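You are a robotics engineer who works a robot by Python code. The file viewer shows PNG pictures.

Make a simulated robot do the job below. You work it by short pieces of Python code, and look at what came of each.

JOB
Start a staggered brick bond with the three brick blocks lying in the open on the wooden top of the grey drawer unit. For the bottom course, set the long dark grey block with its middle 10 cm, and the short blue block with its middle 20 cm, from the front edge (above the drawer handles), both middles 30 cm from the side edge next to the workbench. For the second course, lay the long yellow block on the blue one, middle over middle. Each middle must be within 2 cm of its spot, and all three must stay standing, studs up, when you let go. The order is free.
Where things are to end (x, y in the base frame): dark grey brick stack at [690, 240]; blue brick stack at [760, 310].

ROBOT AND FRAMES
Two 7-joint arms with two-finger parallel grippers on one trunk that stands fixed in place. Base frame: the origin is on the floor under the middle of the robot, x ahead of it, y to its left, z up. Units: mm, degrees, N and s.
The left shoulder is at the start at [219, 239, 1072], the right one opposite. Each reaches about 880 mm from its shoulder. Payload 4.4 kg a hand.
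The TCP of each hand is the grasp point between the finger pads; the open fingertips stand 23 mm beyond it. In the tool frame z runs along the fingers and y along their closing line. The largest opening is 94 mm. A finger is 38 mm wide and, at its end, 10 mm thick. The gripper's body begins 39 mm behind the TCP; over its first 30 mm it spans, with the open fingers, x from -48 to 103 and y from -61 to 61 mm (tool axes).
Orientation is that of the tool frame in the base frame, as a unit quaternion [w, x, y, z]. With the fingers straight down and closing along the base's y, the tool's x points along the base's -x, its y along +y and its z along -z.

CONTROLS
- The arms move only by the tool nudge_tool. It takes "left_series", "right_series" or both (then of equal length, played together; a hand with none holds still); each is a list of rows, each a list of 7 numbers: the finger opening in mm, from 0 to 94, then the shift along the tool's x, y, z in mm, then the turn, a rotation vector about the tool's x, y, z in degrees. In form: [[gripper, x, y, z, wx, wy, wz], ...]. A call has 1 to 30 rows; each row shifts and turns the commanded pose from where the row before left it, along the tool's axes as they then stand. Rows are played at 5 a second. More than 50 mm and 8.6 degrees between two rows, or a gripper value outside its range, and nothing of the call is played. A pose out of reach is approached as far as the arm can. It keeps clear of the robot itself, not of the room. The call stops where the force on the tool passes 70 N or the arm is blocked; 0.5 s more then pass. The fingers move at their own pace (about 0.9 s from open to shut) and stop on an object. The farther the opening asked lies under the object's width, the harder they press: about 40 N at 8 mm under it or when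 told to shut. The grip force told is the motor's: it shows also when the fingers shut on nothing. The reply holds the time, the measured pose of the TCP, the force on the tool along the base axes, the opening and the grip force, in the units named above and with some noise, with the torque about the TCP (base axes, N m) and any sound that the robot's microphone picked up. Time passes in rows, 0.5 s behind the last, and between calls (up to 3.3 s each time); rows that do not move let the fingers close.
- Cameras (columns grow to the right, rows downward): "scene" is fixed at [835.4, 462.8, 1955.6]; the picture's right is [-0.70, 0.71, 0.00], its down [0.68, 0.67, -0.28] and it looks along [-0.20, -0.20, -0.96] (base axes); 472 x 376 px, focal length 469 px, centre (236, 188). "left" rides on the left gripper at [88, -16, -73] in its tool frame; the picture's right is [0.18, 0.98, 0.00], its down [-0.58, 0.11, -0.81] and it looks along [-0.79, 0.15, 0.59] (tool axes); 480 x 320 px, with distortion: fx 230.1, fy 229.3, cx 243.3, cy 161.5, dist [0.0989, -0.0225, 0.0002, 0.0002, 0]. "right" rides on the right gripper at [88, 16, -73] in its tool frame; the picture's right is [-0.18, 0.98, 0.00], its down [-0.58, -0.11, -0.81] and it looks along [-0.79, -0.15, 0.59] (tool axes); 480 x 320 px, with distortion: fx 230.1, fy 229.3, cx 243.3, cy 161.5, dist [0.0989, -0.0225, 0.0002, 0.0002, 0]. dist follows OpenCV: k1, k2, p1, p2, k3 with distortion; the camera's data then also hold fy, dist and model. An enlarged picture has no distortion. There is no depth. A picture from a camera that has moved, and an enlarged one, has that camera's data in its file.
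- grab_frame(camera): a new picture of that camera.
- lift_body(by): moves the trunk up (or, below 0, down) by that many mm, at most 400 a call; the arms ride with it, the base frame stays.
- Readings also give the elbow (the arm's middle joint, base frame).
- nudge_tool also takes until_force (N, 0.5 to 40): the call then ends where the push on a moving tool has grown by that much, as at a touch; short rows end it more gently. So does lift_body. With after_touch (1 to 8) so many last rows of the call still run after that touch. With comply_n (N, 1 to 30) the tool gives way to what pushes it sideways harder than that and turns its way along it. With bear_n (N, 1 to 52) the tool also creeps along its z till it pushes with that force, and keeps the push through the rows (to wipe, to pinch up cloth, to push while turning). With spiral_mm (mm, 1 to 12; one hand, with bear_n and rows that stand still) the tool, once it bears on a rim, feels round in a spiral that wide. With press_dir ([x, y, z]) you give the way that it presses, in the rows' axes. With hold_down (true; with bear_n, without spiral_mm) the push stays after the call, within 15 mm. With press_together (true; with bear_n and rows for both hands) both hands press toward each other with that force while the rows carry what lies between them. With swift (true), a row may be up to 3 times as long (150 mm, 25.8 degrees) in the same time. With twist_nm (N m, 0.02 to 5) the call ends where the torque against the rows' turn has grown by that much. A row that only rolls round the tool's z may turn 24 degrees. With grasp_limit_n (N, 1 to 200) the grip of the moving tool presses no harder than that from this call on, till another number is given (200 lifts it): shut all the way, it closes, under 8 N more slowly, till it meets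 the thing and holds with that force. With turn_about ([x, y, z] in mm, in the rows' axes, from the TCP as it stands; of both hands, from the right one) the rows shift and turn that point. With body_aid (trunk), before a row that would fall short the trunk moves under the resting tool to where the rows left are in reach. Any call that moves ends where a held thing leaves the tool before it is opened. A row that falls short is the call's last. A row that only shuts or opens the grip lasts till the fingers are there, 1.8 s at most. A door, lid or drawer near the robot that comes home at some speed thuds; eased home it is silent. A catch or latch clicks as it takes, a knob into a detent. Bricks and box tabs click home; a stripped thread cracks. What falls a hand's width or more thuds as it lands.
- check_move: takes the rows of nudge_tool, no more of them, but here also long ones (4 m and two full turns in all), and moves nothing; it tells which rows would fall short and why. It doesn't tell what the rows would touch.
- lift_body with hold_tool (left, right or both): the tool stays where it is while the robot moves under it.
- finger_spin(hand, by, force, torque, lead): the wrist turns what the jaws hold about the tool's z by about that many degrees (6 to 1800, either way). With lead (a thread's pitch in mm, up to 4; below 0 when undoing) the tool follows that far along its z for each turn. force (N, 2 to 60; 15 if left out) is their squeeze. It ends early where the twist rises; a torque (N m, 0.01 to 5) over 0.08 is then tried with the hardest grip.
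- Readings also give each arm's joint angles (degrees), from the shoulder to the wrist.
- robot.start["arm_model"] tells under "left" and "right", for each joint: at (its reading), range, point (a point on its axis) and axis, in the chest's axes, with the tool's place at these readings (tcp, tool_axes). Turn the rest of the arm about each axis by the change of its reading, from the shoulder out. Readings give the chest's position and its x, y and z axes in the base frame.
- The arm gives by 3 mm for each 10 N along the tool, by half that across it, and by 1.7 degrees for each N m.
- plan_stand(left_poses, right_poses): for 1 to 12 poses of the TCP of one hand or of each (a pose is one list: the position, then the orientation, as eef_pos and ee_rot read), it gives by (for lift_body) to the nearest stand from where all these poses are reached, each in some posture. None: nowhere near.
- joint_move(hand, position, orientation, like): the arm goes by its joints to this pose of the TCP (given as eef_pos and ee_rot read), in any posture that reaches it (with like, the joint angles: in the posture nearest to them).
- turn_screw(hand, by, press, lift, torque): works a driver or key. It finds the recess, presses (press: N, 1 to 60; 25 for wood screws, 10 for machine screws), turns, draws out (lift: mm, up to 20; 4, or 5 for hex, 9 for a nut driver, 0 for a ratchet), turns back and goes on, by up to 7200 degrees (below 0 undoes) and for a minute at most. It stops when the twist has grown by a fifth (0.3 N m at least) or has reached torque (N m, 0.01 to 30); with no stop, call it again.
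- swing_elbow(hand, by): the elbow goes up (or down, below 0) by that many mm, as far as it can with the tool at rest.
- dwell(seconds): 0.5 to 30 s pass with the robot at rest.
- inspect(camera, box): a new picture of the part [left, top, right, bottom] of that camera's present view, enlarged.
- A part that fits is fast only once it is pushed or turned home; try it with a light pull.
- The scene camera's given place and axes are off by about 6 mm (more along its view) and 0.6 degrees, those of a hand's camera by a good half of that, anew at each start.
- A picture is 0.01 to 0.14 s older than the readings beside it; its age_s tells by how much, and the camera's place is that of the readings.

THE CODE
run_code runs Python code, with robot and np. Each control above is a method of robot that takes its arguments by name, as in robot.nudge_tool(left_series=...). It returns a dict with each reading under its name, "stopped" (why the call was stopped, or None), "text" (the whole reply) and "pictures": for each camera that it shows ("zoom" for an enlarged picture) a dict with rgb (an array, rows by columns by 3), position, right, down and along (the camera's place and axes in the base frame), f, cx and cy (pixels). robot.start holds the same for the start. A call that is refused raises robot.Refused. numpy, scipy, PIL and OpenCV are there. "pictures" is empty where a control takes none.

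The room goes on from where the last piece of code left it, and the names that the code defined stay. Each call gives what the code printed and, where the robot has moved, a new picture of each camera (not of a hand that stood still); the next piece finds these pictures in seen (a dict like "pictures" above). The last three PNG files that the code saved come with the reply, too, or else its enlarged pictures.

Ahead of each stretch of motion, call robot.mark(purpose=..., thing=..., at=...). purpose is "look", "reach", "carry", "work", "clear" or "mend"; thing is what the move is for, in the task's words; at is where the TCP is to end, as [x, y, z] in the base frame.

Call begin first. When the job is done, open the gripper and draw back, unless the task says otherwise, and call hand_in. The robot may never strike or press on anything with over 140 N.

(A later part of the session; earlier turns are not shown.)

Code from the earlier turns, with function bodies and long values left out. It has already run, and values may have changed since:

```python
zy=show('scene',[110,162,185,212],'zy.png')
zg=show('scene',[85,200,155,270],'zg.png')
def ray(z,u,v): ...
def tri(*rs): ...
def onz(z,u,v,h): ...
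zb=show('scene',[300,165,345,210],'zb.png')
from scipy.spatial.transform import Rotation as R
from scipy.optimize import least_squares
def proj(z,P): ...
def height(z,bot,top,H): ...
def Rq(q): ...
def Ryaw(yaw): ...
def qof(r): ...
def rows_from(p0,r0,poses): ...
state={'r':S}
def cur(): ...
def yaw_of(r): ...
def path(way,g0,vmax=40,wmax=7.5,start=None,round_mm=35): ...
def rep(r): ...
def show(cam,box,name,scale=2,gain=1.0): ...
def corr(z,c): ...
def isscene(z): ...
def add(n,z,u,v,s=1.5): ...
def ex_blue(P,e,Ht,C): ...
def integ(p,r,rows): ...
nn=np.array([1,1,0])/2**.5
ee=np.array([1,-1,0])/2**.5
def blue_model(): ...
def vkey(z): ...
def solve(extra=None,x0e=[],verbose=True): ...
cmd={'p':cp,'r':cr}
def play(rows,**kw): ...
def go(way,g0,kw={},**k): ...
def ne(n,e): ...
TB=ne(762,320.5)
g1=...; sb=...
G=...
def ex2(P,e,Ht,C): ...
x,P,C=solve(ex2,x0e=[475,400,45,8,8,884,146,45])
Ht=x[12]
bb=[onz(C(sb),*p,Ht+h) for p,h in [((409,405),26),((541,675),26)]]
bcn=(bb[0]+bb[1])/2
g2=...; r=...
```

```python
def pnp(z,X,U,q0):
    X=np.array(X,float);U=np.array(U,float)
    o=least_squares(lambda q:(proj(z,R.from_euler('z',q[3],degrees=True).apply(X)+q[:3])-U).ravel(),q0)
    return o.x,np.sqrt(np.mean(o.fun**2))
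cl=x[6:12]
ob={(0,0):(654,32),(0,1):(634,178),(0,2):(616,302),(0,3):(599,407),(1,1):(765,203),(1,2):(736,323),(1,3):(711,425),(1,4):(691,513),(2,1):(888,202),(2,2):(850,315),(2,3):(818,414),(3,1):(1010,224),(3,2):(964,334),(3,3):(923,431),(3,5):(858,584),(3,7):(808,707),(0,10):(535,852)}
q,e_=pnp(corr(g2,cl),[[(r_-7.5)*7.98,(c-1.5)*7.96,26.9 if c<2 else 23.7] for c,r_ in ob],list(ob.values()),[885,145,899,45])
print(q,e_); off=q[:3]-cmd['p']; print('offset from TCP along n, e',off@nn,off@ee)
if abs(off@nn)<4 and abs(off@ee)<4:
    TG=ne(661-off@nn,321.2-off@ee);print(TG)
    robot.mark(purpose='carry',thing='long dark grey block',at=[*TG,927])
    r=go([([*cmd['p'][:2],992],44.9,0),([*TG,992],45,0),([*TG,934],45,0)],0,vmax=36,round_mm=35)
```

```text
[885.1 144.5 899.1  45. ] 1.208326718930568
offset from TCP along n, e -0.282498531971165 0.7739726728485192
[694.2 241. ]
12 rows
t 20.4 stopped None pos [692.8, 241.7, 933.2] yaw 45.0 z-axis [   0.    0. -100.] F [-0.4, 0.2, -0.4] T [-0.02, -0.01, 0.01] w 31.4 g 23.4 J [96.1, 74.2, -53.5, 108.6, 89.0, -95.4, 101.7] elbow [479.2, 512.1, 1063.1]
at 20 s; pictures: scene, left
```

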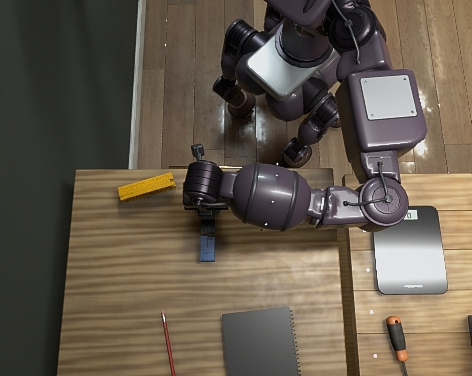

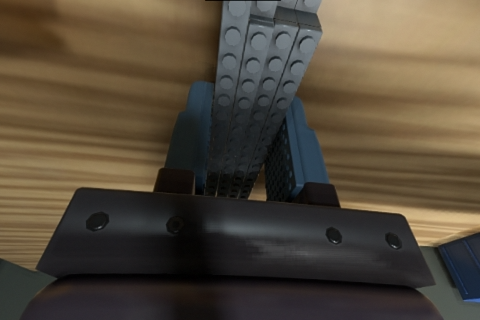

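```python
robot.mark(purpose='carry',thing='long dark grey block',at=[*TG,927])
r=play([[0,0,0,3,0,0,0],[0,0,0,2,0,0,0]]+[[0,0,0,1.5,0,0,0]]*5,until_force=3)
sg=show('scene',[172,205,242,265],'sg.png',2,1.3)
sy=show('scene',[110,162,185,212],'sy.png')
```

```text
7 rows
t 22.3 stopped stopped in row 7 (left hand): the force on the tool changed by as much as was asked; the commanded pose now lies on the row's line, as far along as the tool got pos [693.0, 240.6, 926.0] yaw 45.0 z-axis [   0.2    0.1 -100. ] F [-0.6, 0.8, 0.8] T [0.1, -0.07, 0.03] w 31.4 g 23.1 J [95.5, 74.0, -53.7, 108.6, 88.3, -94.8, 101.7] elbow [476.1, 514.3, 1059.8]
at 22 s; pictures: scene, left, sg.png, sy.png
```

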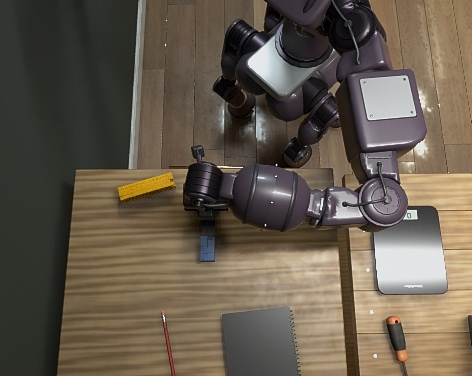

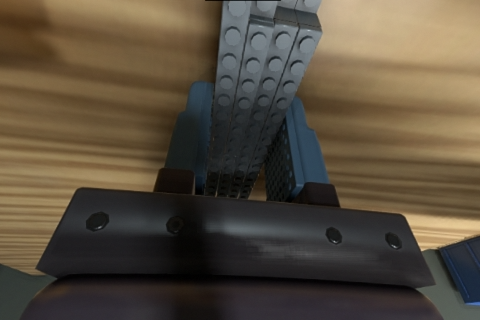

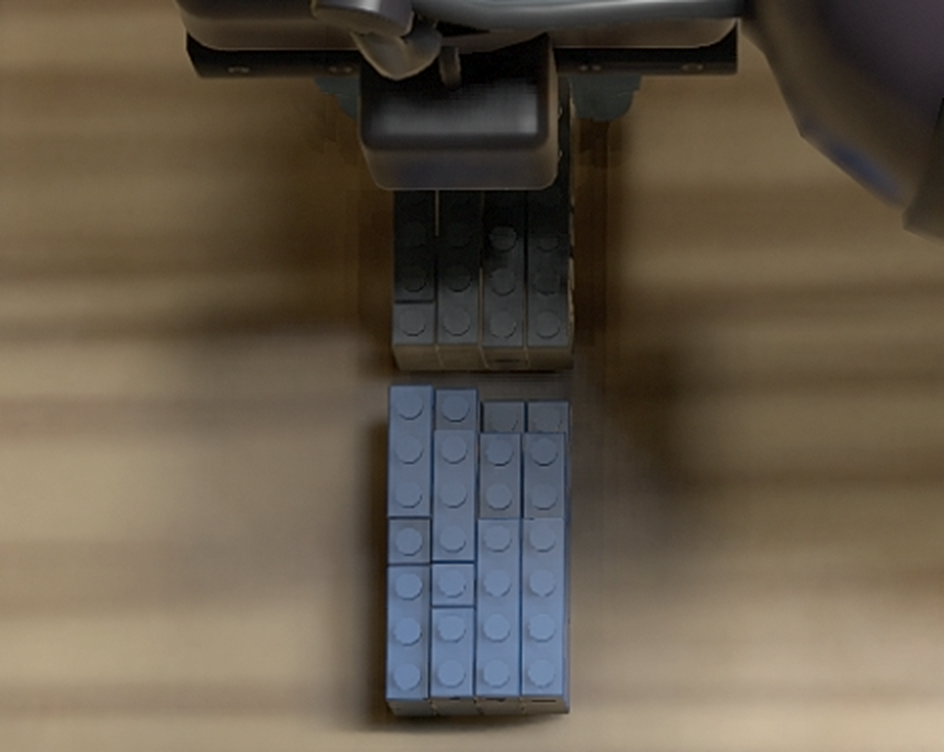

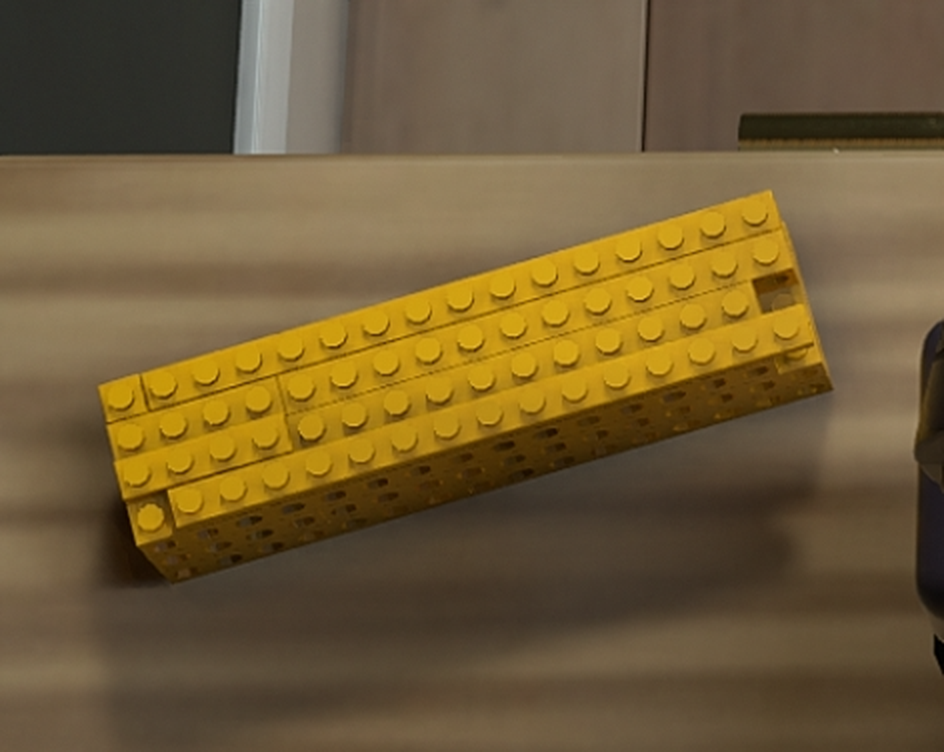

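```python
cmd['p']=np.array([*TG,926.3]);cmd['r']=Ryaw(45)
y=[onz(C(zy),*p,Ht+h) for p,h in [((755,212),33),((121,397),33),((787,327),36)]]
yc=(y[1]+y[2])/2; yy=np.degrees(np.arctan2(*(y[1]-y[0])[1::-1])); print('yellow',yc,yy)
way=[([*TG,1000],45,60),([yc[0],yc[1],1000],yy,66),([yc[0],yc[1],985],yy,66)]
rows=path(way,56,start=(cmd['p'],cmd['r']),vmax=40,wmax=8.0,round_mm=32)
print(np.array(rows))
chk=robot.check_move(left_series=rows)['text'];print(chk)
if 'every row' in chk:
    robot.mark(purpose='clear',thing='long dark grey block',at=[*TG,985])
    r=play([[56,0,0,0,0,0,0]])
    if r['left_width']>45:
        robot.mark(purpose='reach',thing='long yellow block',at=[yc[0],yc[1],928])
        r=play(rows)
        y1=show('left',[120,0,370,190],'y1.png',3,1.2)
```

```text
yellow [763.9 110.  933.2] -28.19416814606143
[[ 56.6   0.    0.  -10.3   0.    0.    0. ]
 [ 57.9   0.    0.  -25.    0.    0.    0. ]
 [ 59.9   2.5  -8.1 -30.8   0.    0.    4.2]
 [ 60.9   3.3 -14.6  -6.9   0.    0.    7.4]
 [ 61.5   1.4 -14.9  -0.7   0.    0.    7.4]
 [ 62.2  -0.5 -14.9   0.    0.    0.    7.4]
 [ 62.8  -2.4 -14.7   0.    0.    0.    7.4]
 [ 63.4  -4.3 -14.3   0.    0.    0.    7.4]
 [ 64.   -6.1 -13.6   0.    0.    0.    7.4]
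 [ 64.6  -7.8 -12.7   0.    0.    0.    7.4]
 [ 65.2  -9.3 -11.6   0.3   0.    0.    7.4]
 [ 65.7  -9.3  -9.    1.7   0.    0.    6.4]
 [ 66.   -6.   -4.7   5.7   0.    0.    3.8]
 [ 66.    0.    0.    7.4   0.    0.    0. ]]
every row is in reach
1 rows
t 23.0 stopped None pos [693.0, 240.5, 926.0] yaw 45.0 z-axis [   0.2    0.1 -100. ] F [-0.4, 0.5, -0.1] T [0.01, 0.0, 0.0] w 56.4 g 0.1 J [95.4, 74.0, -53.7, 108.7, 88.3, -94.8, 101.7] elbow [476.1, 514.3, 1059.8]
14 rows
t 26.6 stopped None pos [763.3, 110.6, 984.9] yaw -28.1 z-axis [   0.1    0.6 -100. ] F [-0.6, 0.3, 0.2] T [-0.02, 0.0, -0.02] w 65.4 g 0.2 J [111.5, 53.4, -58.8, 89.1, 87.6, -102.1, 31.9] elbow [568.3, 387.2, 1077.0]
at 27 s; pictures: scene, left, y1.png
```

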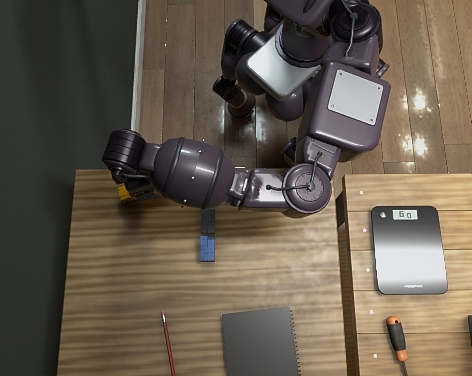

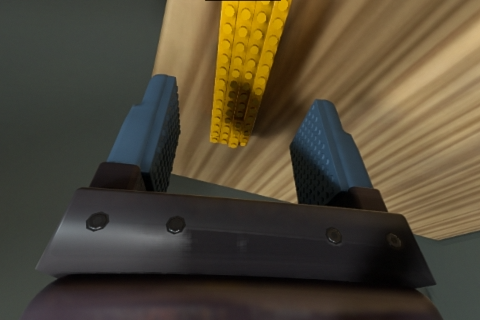

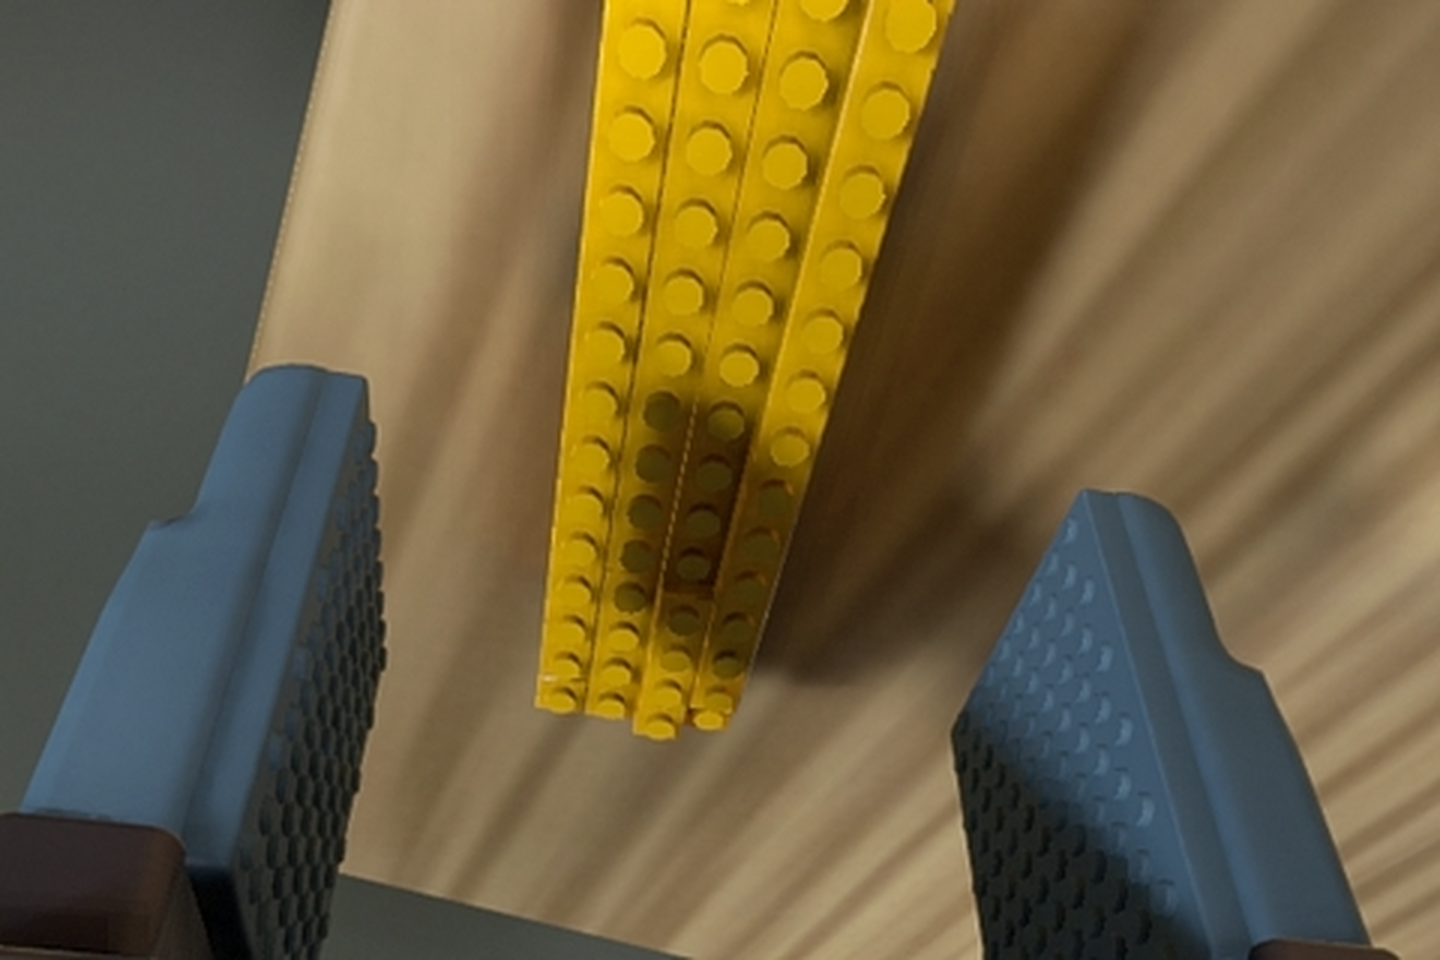

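```python
Y={(0,3):((629,250),(642,50)),(0,8):((418,312),(598,405)),(0,15):((121,397),(560,701)),(3,3):((660,364),(886,112)),(3,8):((447,427),(790,448)),(3,14):((189,499),(715,700)),(3,15):((150,518),(708,720)),(2,15):((137,473),(657,728)),(1,15):((130,437),(610,708)),(1,3):((639,289),(723,66)),(2,3):((650,328),(803,82))}
Cy=corr(y1,x[6:12]);Yp={}
for k,(a,b) in Y.items():
    p,e_=tri(ray(C(zy),*a),ray(Cy,*b));Yp[k]=p;print(k,p,round(p[2]-Ht,1),e_)
hY={k:(35.0 if k in[(3,3),(3,8),(3,14),(2,15)] else 31.8) for k in Y}
q,e_=pnp(Cy,[[(r_-7.5)*7.98,(c-1.5)*7.96,Yp[(c,r_)][2]-Ht] for c,r_ in Y],[b for a,b in Y.values()],[764,110,899,-28]);print(q,e_)
if e_<5 and np.linalg.norm(q[:2]-yc[:2])<5:
    robot.mark(purpose='reach',thing='long yellow block',at=[q[0],q[1],929])
    r=go([([q[0],q[1],955],q[3],62),([q[0],q[1],929],q[3],58)],66,vmax=22)
    if np.linalg.norm(r['left_contact_force'])<3:
        r=play([[0,0,0,0,0,0,0]],grasp_limit_n=25)
        y2=show('left',[150,0,350,190],'y2.png',3,1.2)
```

```text
(0, 3) [726.2 114.9 926.7] 28.0 [0.1, 0.1]
(0, 8) [761.6  96.1 927.1] 28.4 [0.0, 0.0]
(0, 15) [810.7  69.6 927.2] 28.5 [0.1, 0.1]
(3, 3) [737.4 136.3 930.4] 31.7 [0.2, 0.2]
(3, 8) [772.8 117.3 930.1] 31.4 [0.2, 0.2]
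(3, 14) [814.9  94.1 930.2] 31.5 [0.3, 0.3]
(3, 15) [822.2  90.7 927.5] 28.8 [0.2, 0.2]
(2, 15) [818.3  83.5 930.3] 31.6 [0.0, 0.0]
(1, 15) [814.6  76.6 927.3] 28.6 [0.2, 0.2]
(1, 3) [730.  121.9 926.8] 28.1 [0.3, 0.3]
(2, 3) [733.7 129.  927.1] 28.4 [0.3, 0.3]
[763.1 108.8 899.3 -28.2] 1.0040737462164058
5 rows
t 28.4 stopped None pos [761.9, 108.5, 929.5] yaw -28.2 z-axis [   0.1   -0.4 -100. ] F [0.3, 0.4, -0.2] T [-0.01, -0.02, 0.0] w 58.6 g 0.0 J [106.6, 52.6, -59.8, 90.1, 84.0, -97.6, 31.9] elbow [562.9, 388.9, 1046.3]
1 rows
t 30.0 stopped None pos [761.9, 108.7, 929.5] yaw -28.2 z-axis [   0.3   -0.3 -100. ] F [0.9, 0.3, 0.3] T [-0.03, 0.02, -0.03] w 31.6 g 23.1 J [106.6, 52.6, -59.9, 90.1, 84.0, -97.7, 31.9] elbow [562.9, 388.9, 1046.3]
at 30 s; pictures: scene, left, y2.png
```

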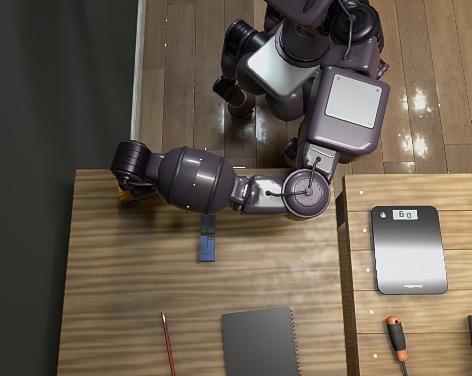

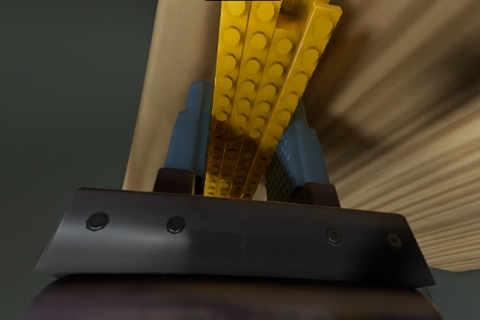

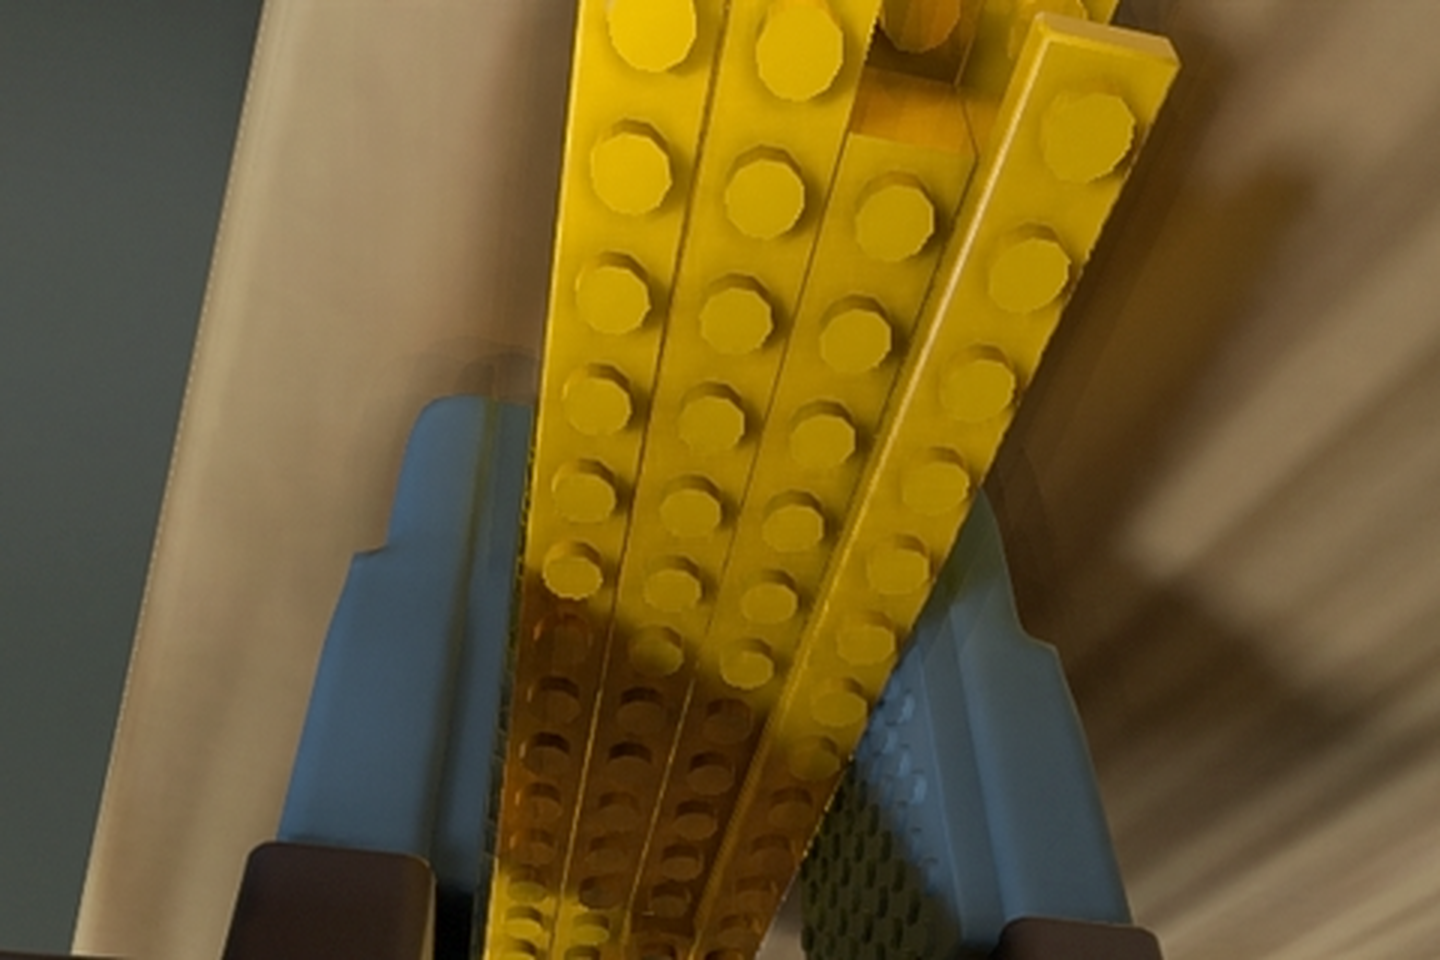

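```python
ob={(0,1):(630,173),(0,2):(612,299),(0,3):(597,404),(0,5):(573,576),(1,0):(799,52),(1,1):(764,197),(1,2):(735,320),(2,1):(895,222),(2,3):(822,439),(2,6):(745,668),(3,0):(1087,137),(3,1):(1028,274),(3,3):(935,488),(3,5):(865,643)}
q2,e_=pnp(corr(y2,cl),[[(r_-7.5)*7.98,(c-1.5)*7.96,31.0 if c==3 else 27.8] for c,r_ in ob],list(ob.values()),[763,109,899,-28])
offt=cmd['r'].inv().apply(q2[:3]-cmd['p']);print(q2,e_,offt)
TY=(np.array([*bcn[:2],0])-Ryaw(45).apply([offt[0],offt[1],0]))[:2];print(TY)
rows=path([([*cmd['p'][:2],1000],yaw_of(cmd['r']),0),([*TY,1005],45,0),([*TY,965],45,0)],0,start=(cmd['p'],cmd['r']),vmax=34,wmax=7,round_mm=28)
chk=robot.check_move(left_series=rows)['text'];print(chk)
if 'every row' in chk and np.linalg.norm(offt[:2])<4:
    robot.mark(purpose='carry',thing='long yellow block',at=[*TY,956])
    r=play(rows)
    y3=show('left',[150,0,350,190],'y3.png',2,1.2)
    s3=show('scene',[172,205,252,285],'s3.png',2,1.3)
```

```text
[762.  107.6 903.1 -28.1] 0.7581038092625279 [ 0.4 -1.6 25.9]
[764.3 312.1]
every row is in reach
16 rows
t 33.7 stopped None pos [763.3, 311.2, 965.2] yaw 44.9 z-axis [  -0.3   -0.3 -100. ] F [1.0, -0.2, -0.3] T [0.0, 0.0, 0.04] w 31.6 g 23.6 J [100.4, 74.9, -54.7, 91.3, 90.1, -97.3, 85.1] elbow [480.9, 509.0, 1084.3]
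at 34 s; pictures: scene, left, y3.png, s3.png
```

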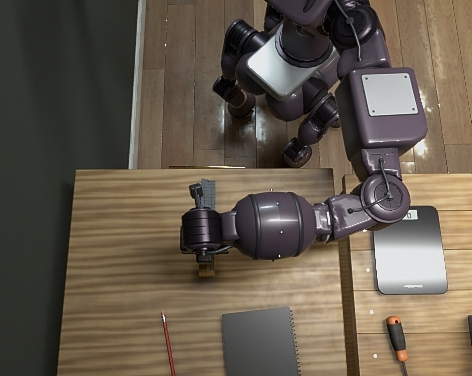

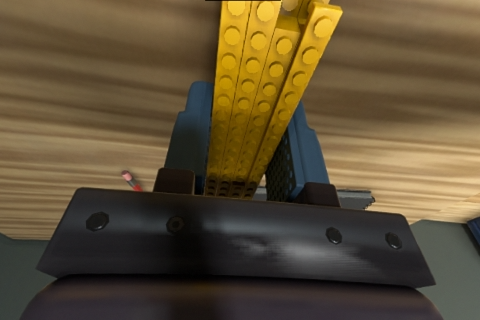

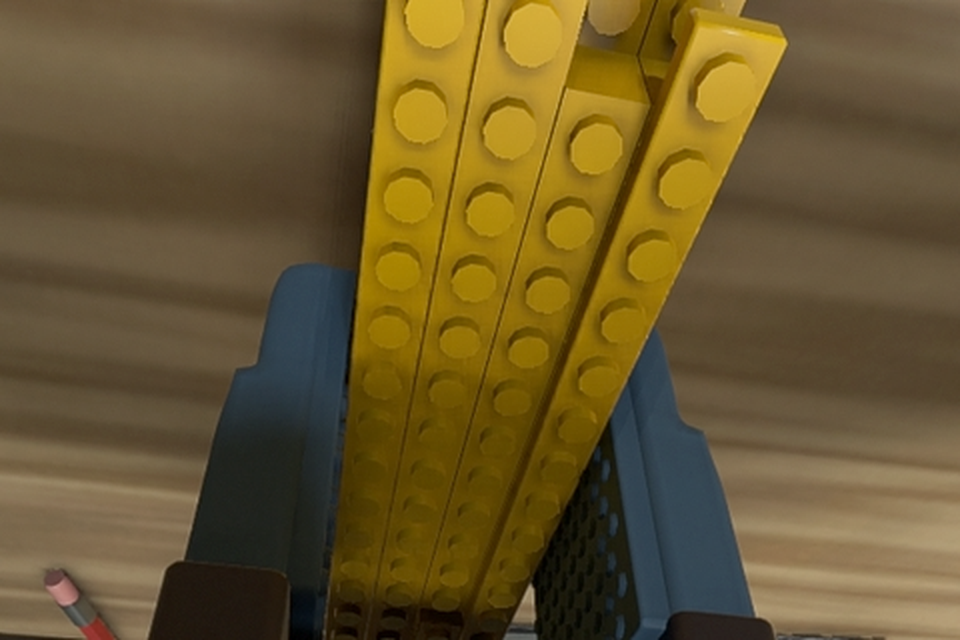

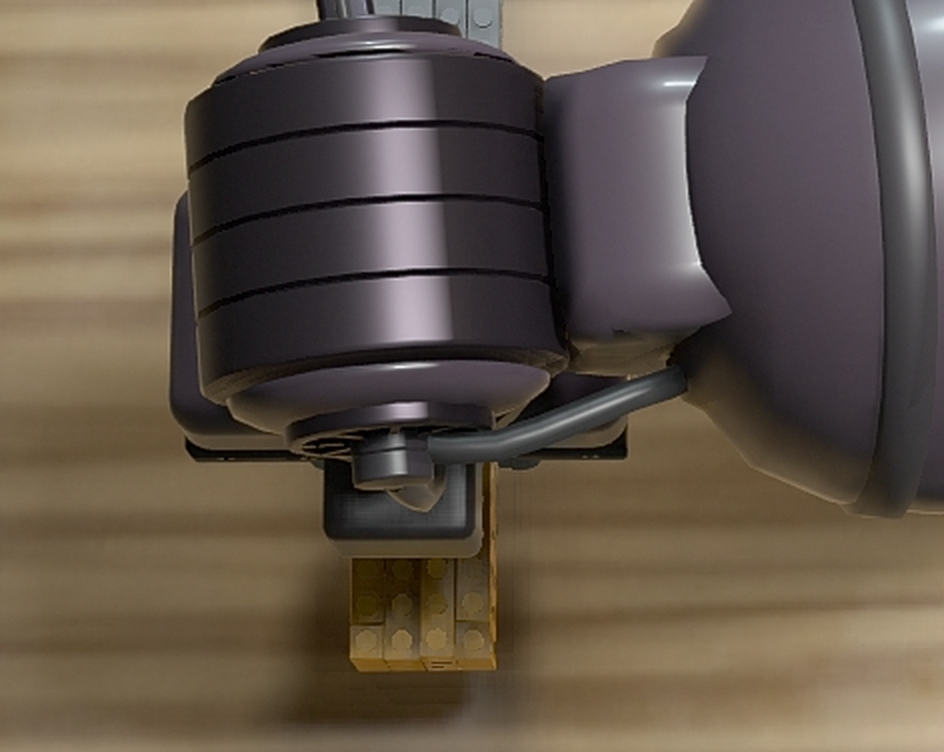

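```python
a=onz(C(s3),366,640,964.5);b=onz(C(s3),473,639,964.5);m=(a+b)/2
print('yellow middle n,e',m@nn-7.5*7.98,m@ee,'blue',bcn@nn,bcn@ee,'width',np.linalg.norm(a-b))
dn=bcn@nn-(m@nn-7.5*7.98);de=bcn@ee-m@ee
if abs(dn)<4 and abs(de)<4:
    d=cmd['r'].inv().apply((dn*nn+de*ee)*0.6); print(d)
    robot.mark(purpose='carry',thing='long yellow block',at=[*TY,956])
    r=play([[0,d[0]*.6,d[1]*.6,3,0,0,0],[0,d[0]*.4,d[1]*.4,2,0,0,0]]+[[0,0,0,1.5,0,0,0]]*8,until_force=3)
    y4=show('left',[150,0,350,190],'y4.png',2,1.2)
```

```text
yellow middle n,e 760.0959649883933 320.28826317079165 blue 760.7301231616083 321.37033500014087 width 24.03345524376607
[-0.4 -0.6  0. ]
10 rows
t 35.9 stopped stopped in row 8 (left hand): the force on the tool changed by as much as was asked; the commanded pose now lies on the row's line, as far along as the tool got pos [763.8, 311.9, 955.3] yaw 45.0 z-axis [  -0.    -0.4 -100. ] F [0.0, 0.3, 0.1] T [0.02, -0.02, -0.04] w 31.6 g 24.1 J [99.5, 74.6, -54.8, 91.3, 89.5, -96.4, 85.0] elbow [481.7, 509.7, 1077.1]
at 36 s; pictures: scene, left, y4.png
```

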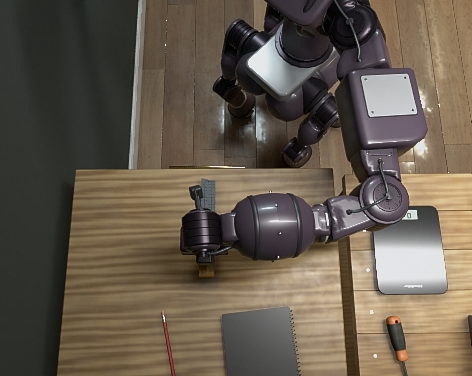

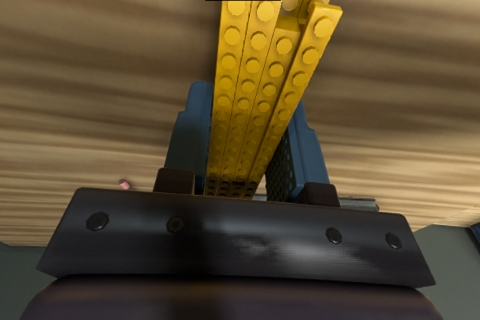

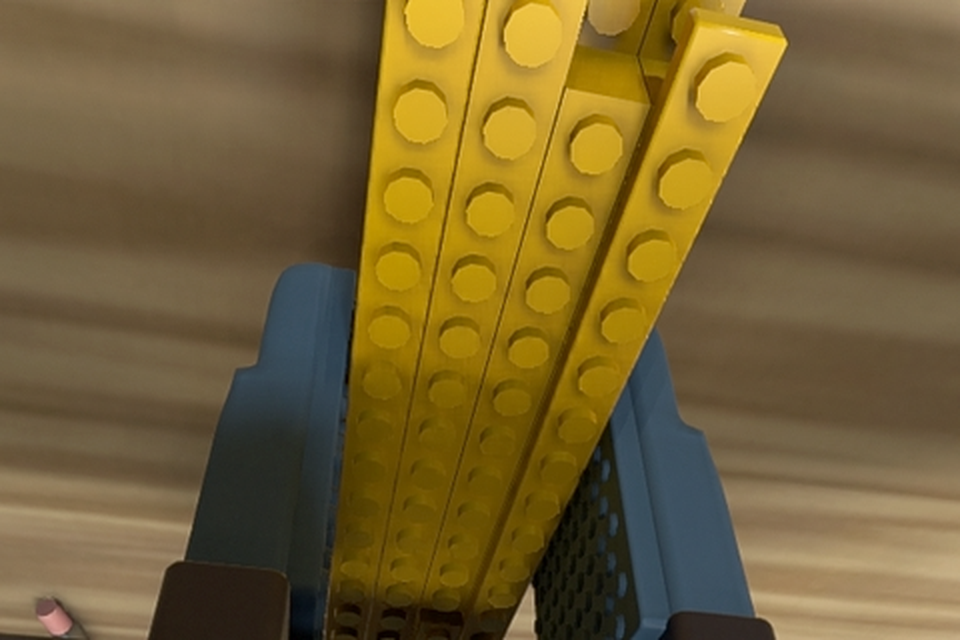

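```python
cmd['p']=np.array([764.9,312.0,955.0]);cmd['r']=Ryaw(45)
robot.mark(purpose='clear',thing='long yellow block',at=[620,400,1100])
r=play([[44,0,0,0,0,0,0],[62,0,0,0,0,0,0]])
y5=show('left',[150,0,350,190],'y5.png',2,1.2)
```

```text
2 rows
t 37.0 stopped None pos [763.8, 311.9, 955.2] yaw 45.0 z-axis [  -0.    -0.4 -100. ] F [0.2, 0.2, 0.5] T [0.01, 0.03, 0.02] w 61.6 g 0.0 J [99.5, 74.6, -54.8, 91.3, 89.4, -96.4, 85.1] elbow [481.7, 509.7, 1077.1]
at 37 s; pictures: scene, left, y5.png
```

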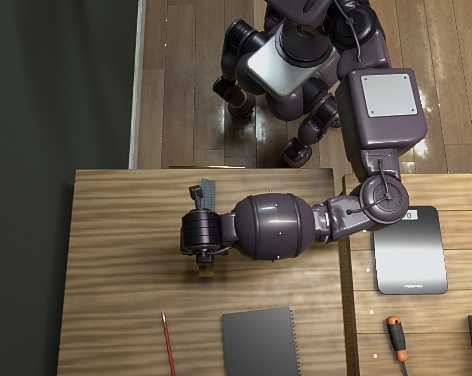

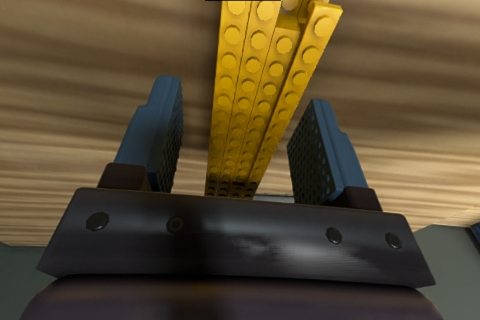

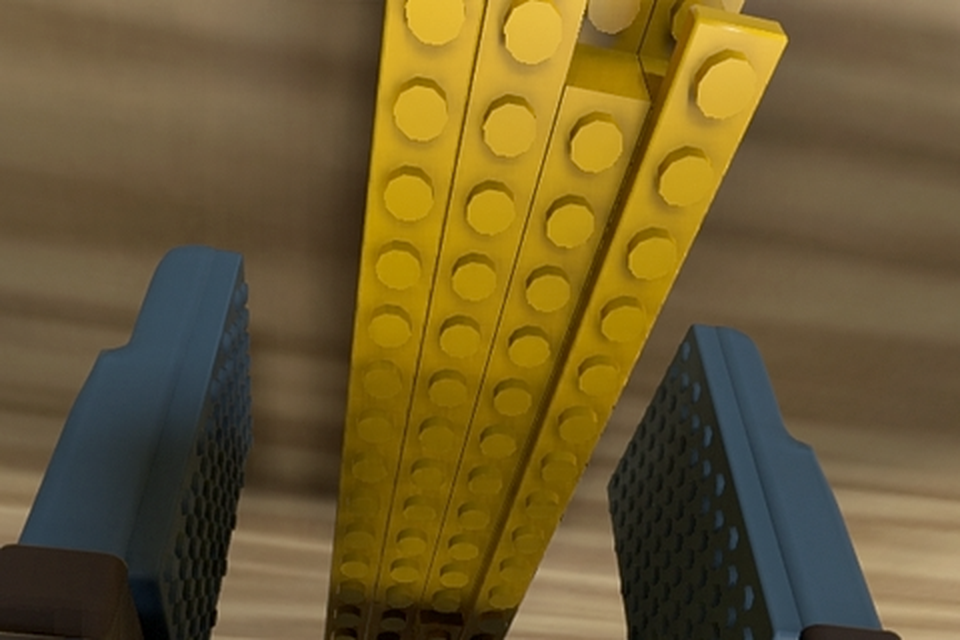

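```python
rows=path([([764.9,312,1035],45,70),([590,385,1090],10,94)],62,start=(cmd['p'],cmd['r']),vmax=40,round_mm=35)
chk=robot.check_move(left_series=rows)['text'];print(chk)
if 'every row' in chk:
    robot.mark(purpose='clear',thing='long yellow block',at=[590,385,1090])
    r=play(rows)
    f1=show('scene',[145,165,275,285],'f1.png',3,1.1)
    f2=show('left',[60,0,330,190],'f2.png',3,1.2)
```

```text
every row is in reach
10 rows
t 39.4 stopped None pos [586.8, 385.6, 1089.4] yaw 10.0 z-axis [   0.2    0.  -100. ] F [-0.2, 0.0, 0.2] T [-0.03, 0.01, 0.03] w 93.5 g 0.1 J [97.3, 106.6, -42.8, 117.0, 111.5, -100.3, 51.6] elbow [314.4, 589.8, 1179.3]
at 39 s; pictures: scene, left, f1.png, f2.png
```

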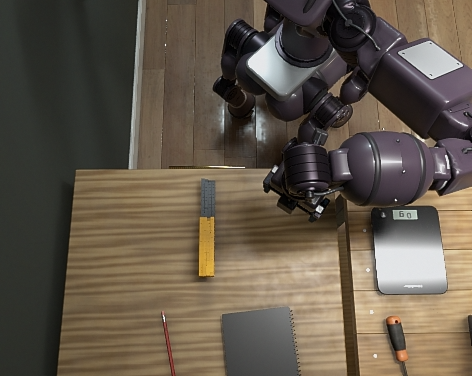

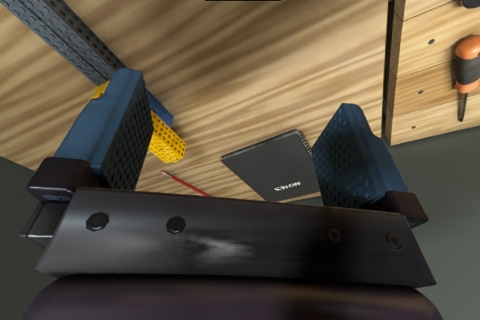

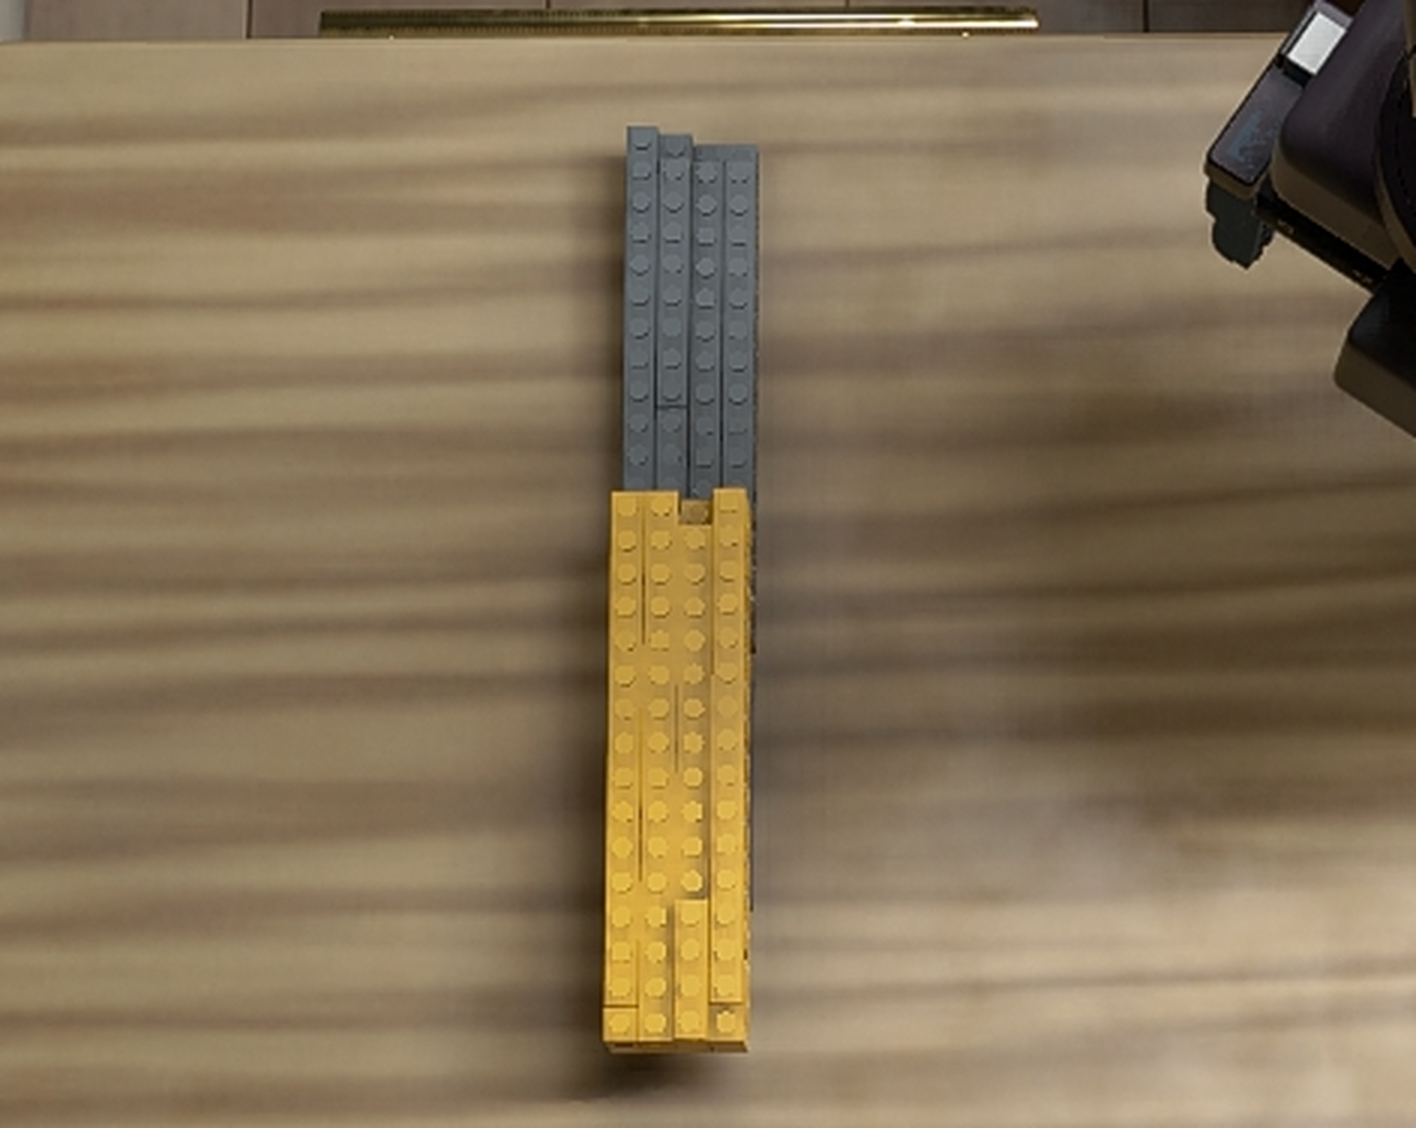

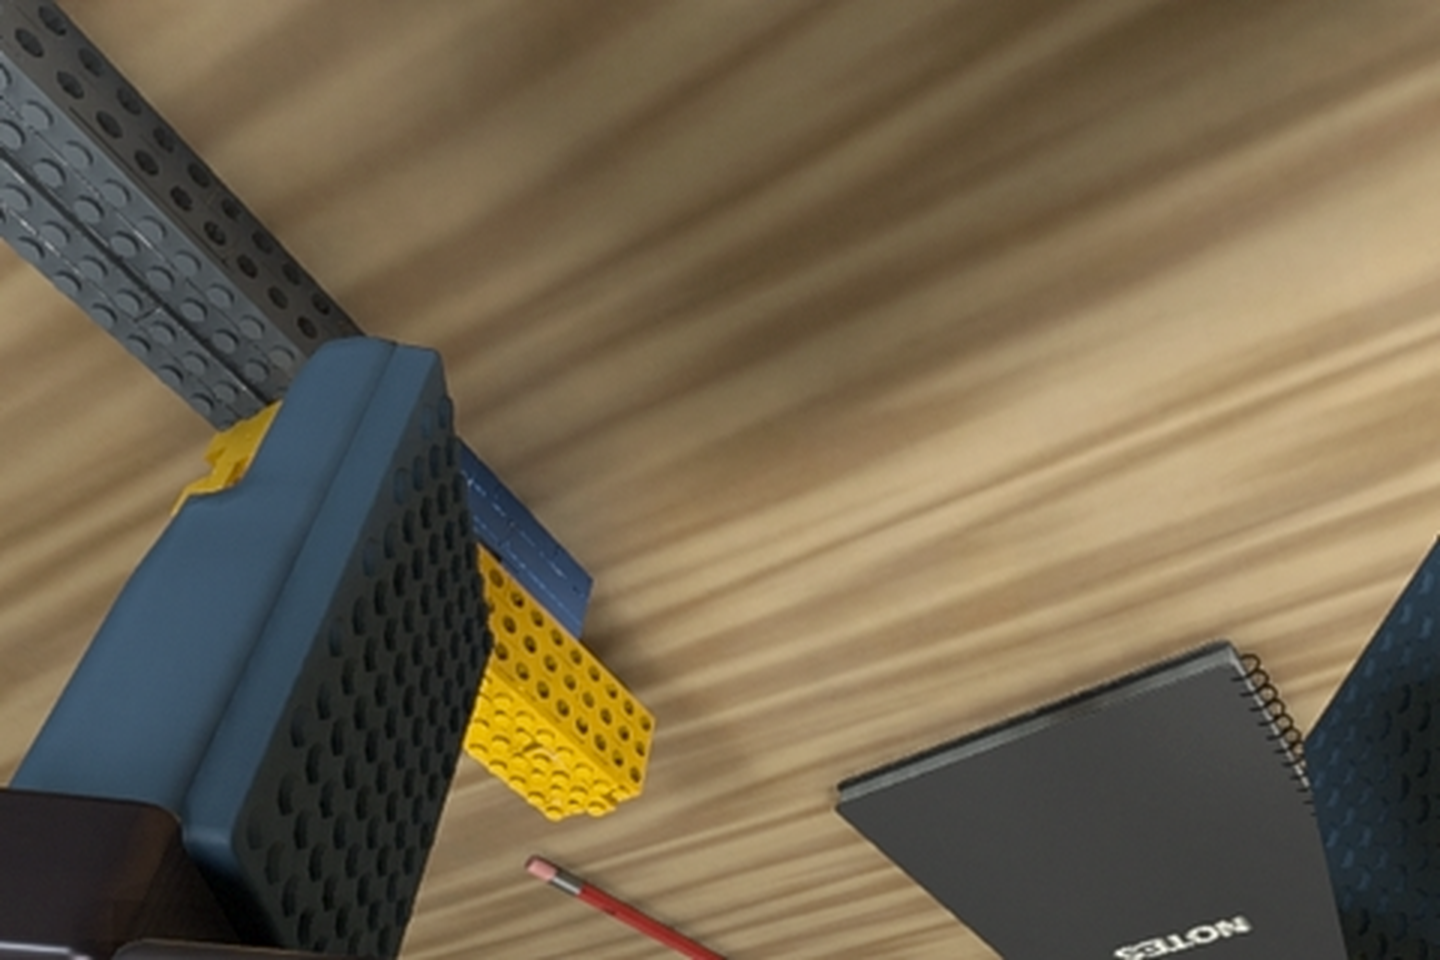

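```python
Cf=C(f1)
fn=np.mean([onz(Cf,*p,Ht)@nn for p in[(100,41),(1200,37)]]); se=np.mean([onz(C(zb),*p,Ht)@ee for p in[(651,90),(693,740)]])
g0=onz(Cf,642,141,Ht+27);g8=onz(Cf,638,391,Ht+27);g83=onz(Cf,738,393,Ht+23.6)
gc=(g8+g83)/2-nn*4
yc2=(onz(Cf,627,507,Ht+55.5)+onz(Cf,725,1022,Ht+55.5))/2
bcorner=onz(C(f2),593,579,Ht); bc2=bcorner-nn*27.9+ee*15.9
for n_,p in (('grey',gc),('blue (before)',bcn),('blue (corner now)',bc2),('yellow',yc2)):
    print(n_,p[:2],'from front %.0f, from side %.0f'%(p@nn-fn,p@ee-se))
```

```text
grey [694.8 241.2] from front 95, from side 298
blue (before) [765.2 310.7] from front 194, from side 299
blue (corner now) [764.2 310.7] from front 193, from side 298
yellow [765.  310.7] from front 194, from side 298
at 39 s; pictures: none, as the robot has not moved
```

Request:
hand_in()

```text
Handed in.
```

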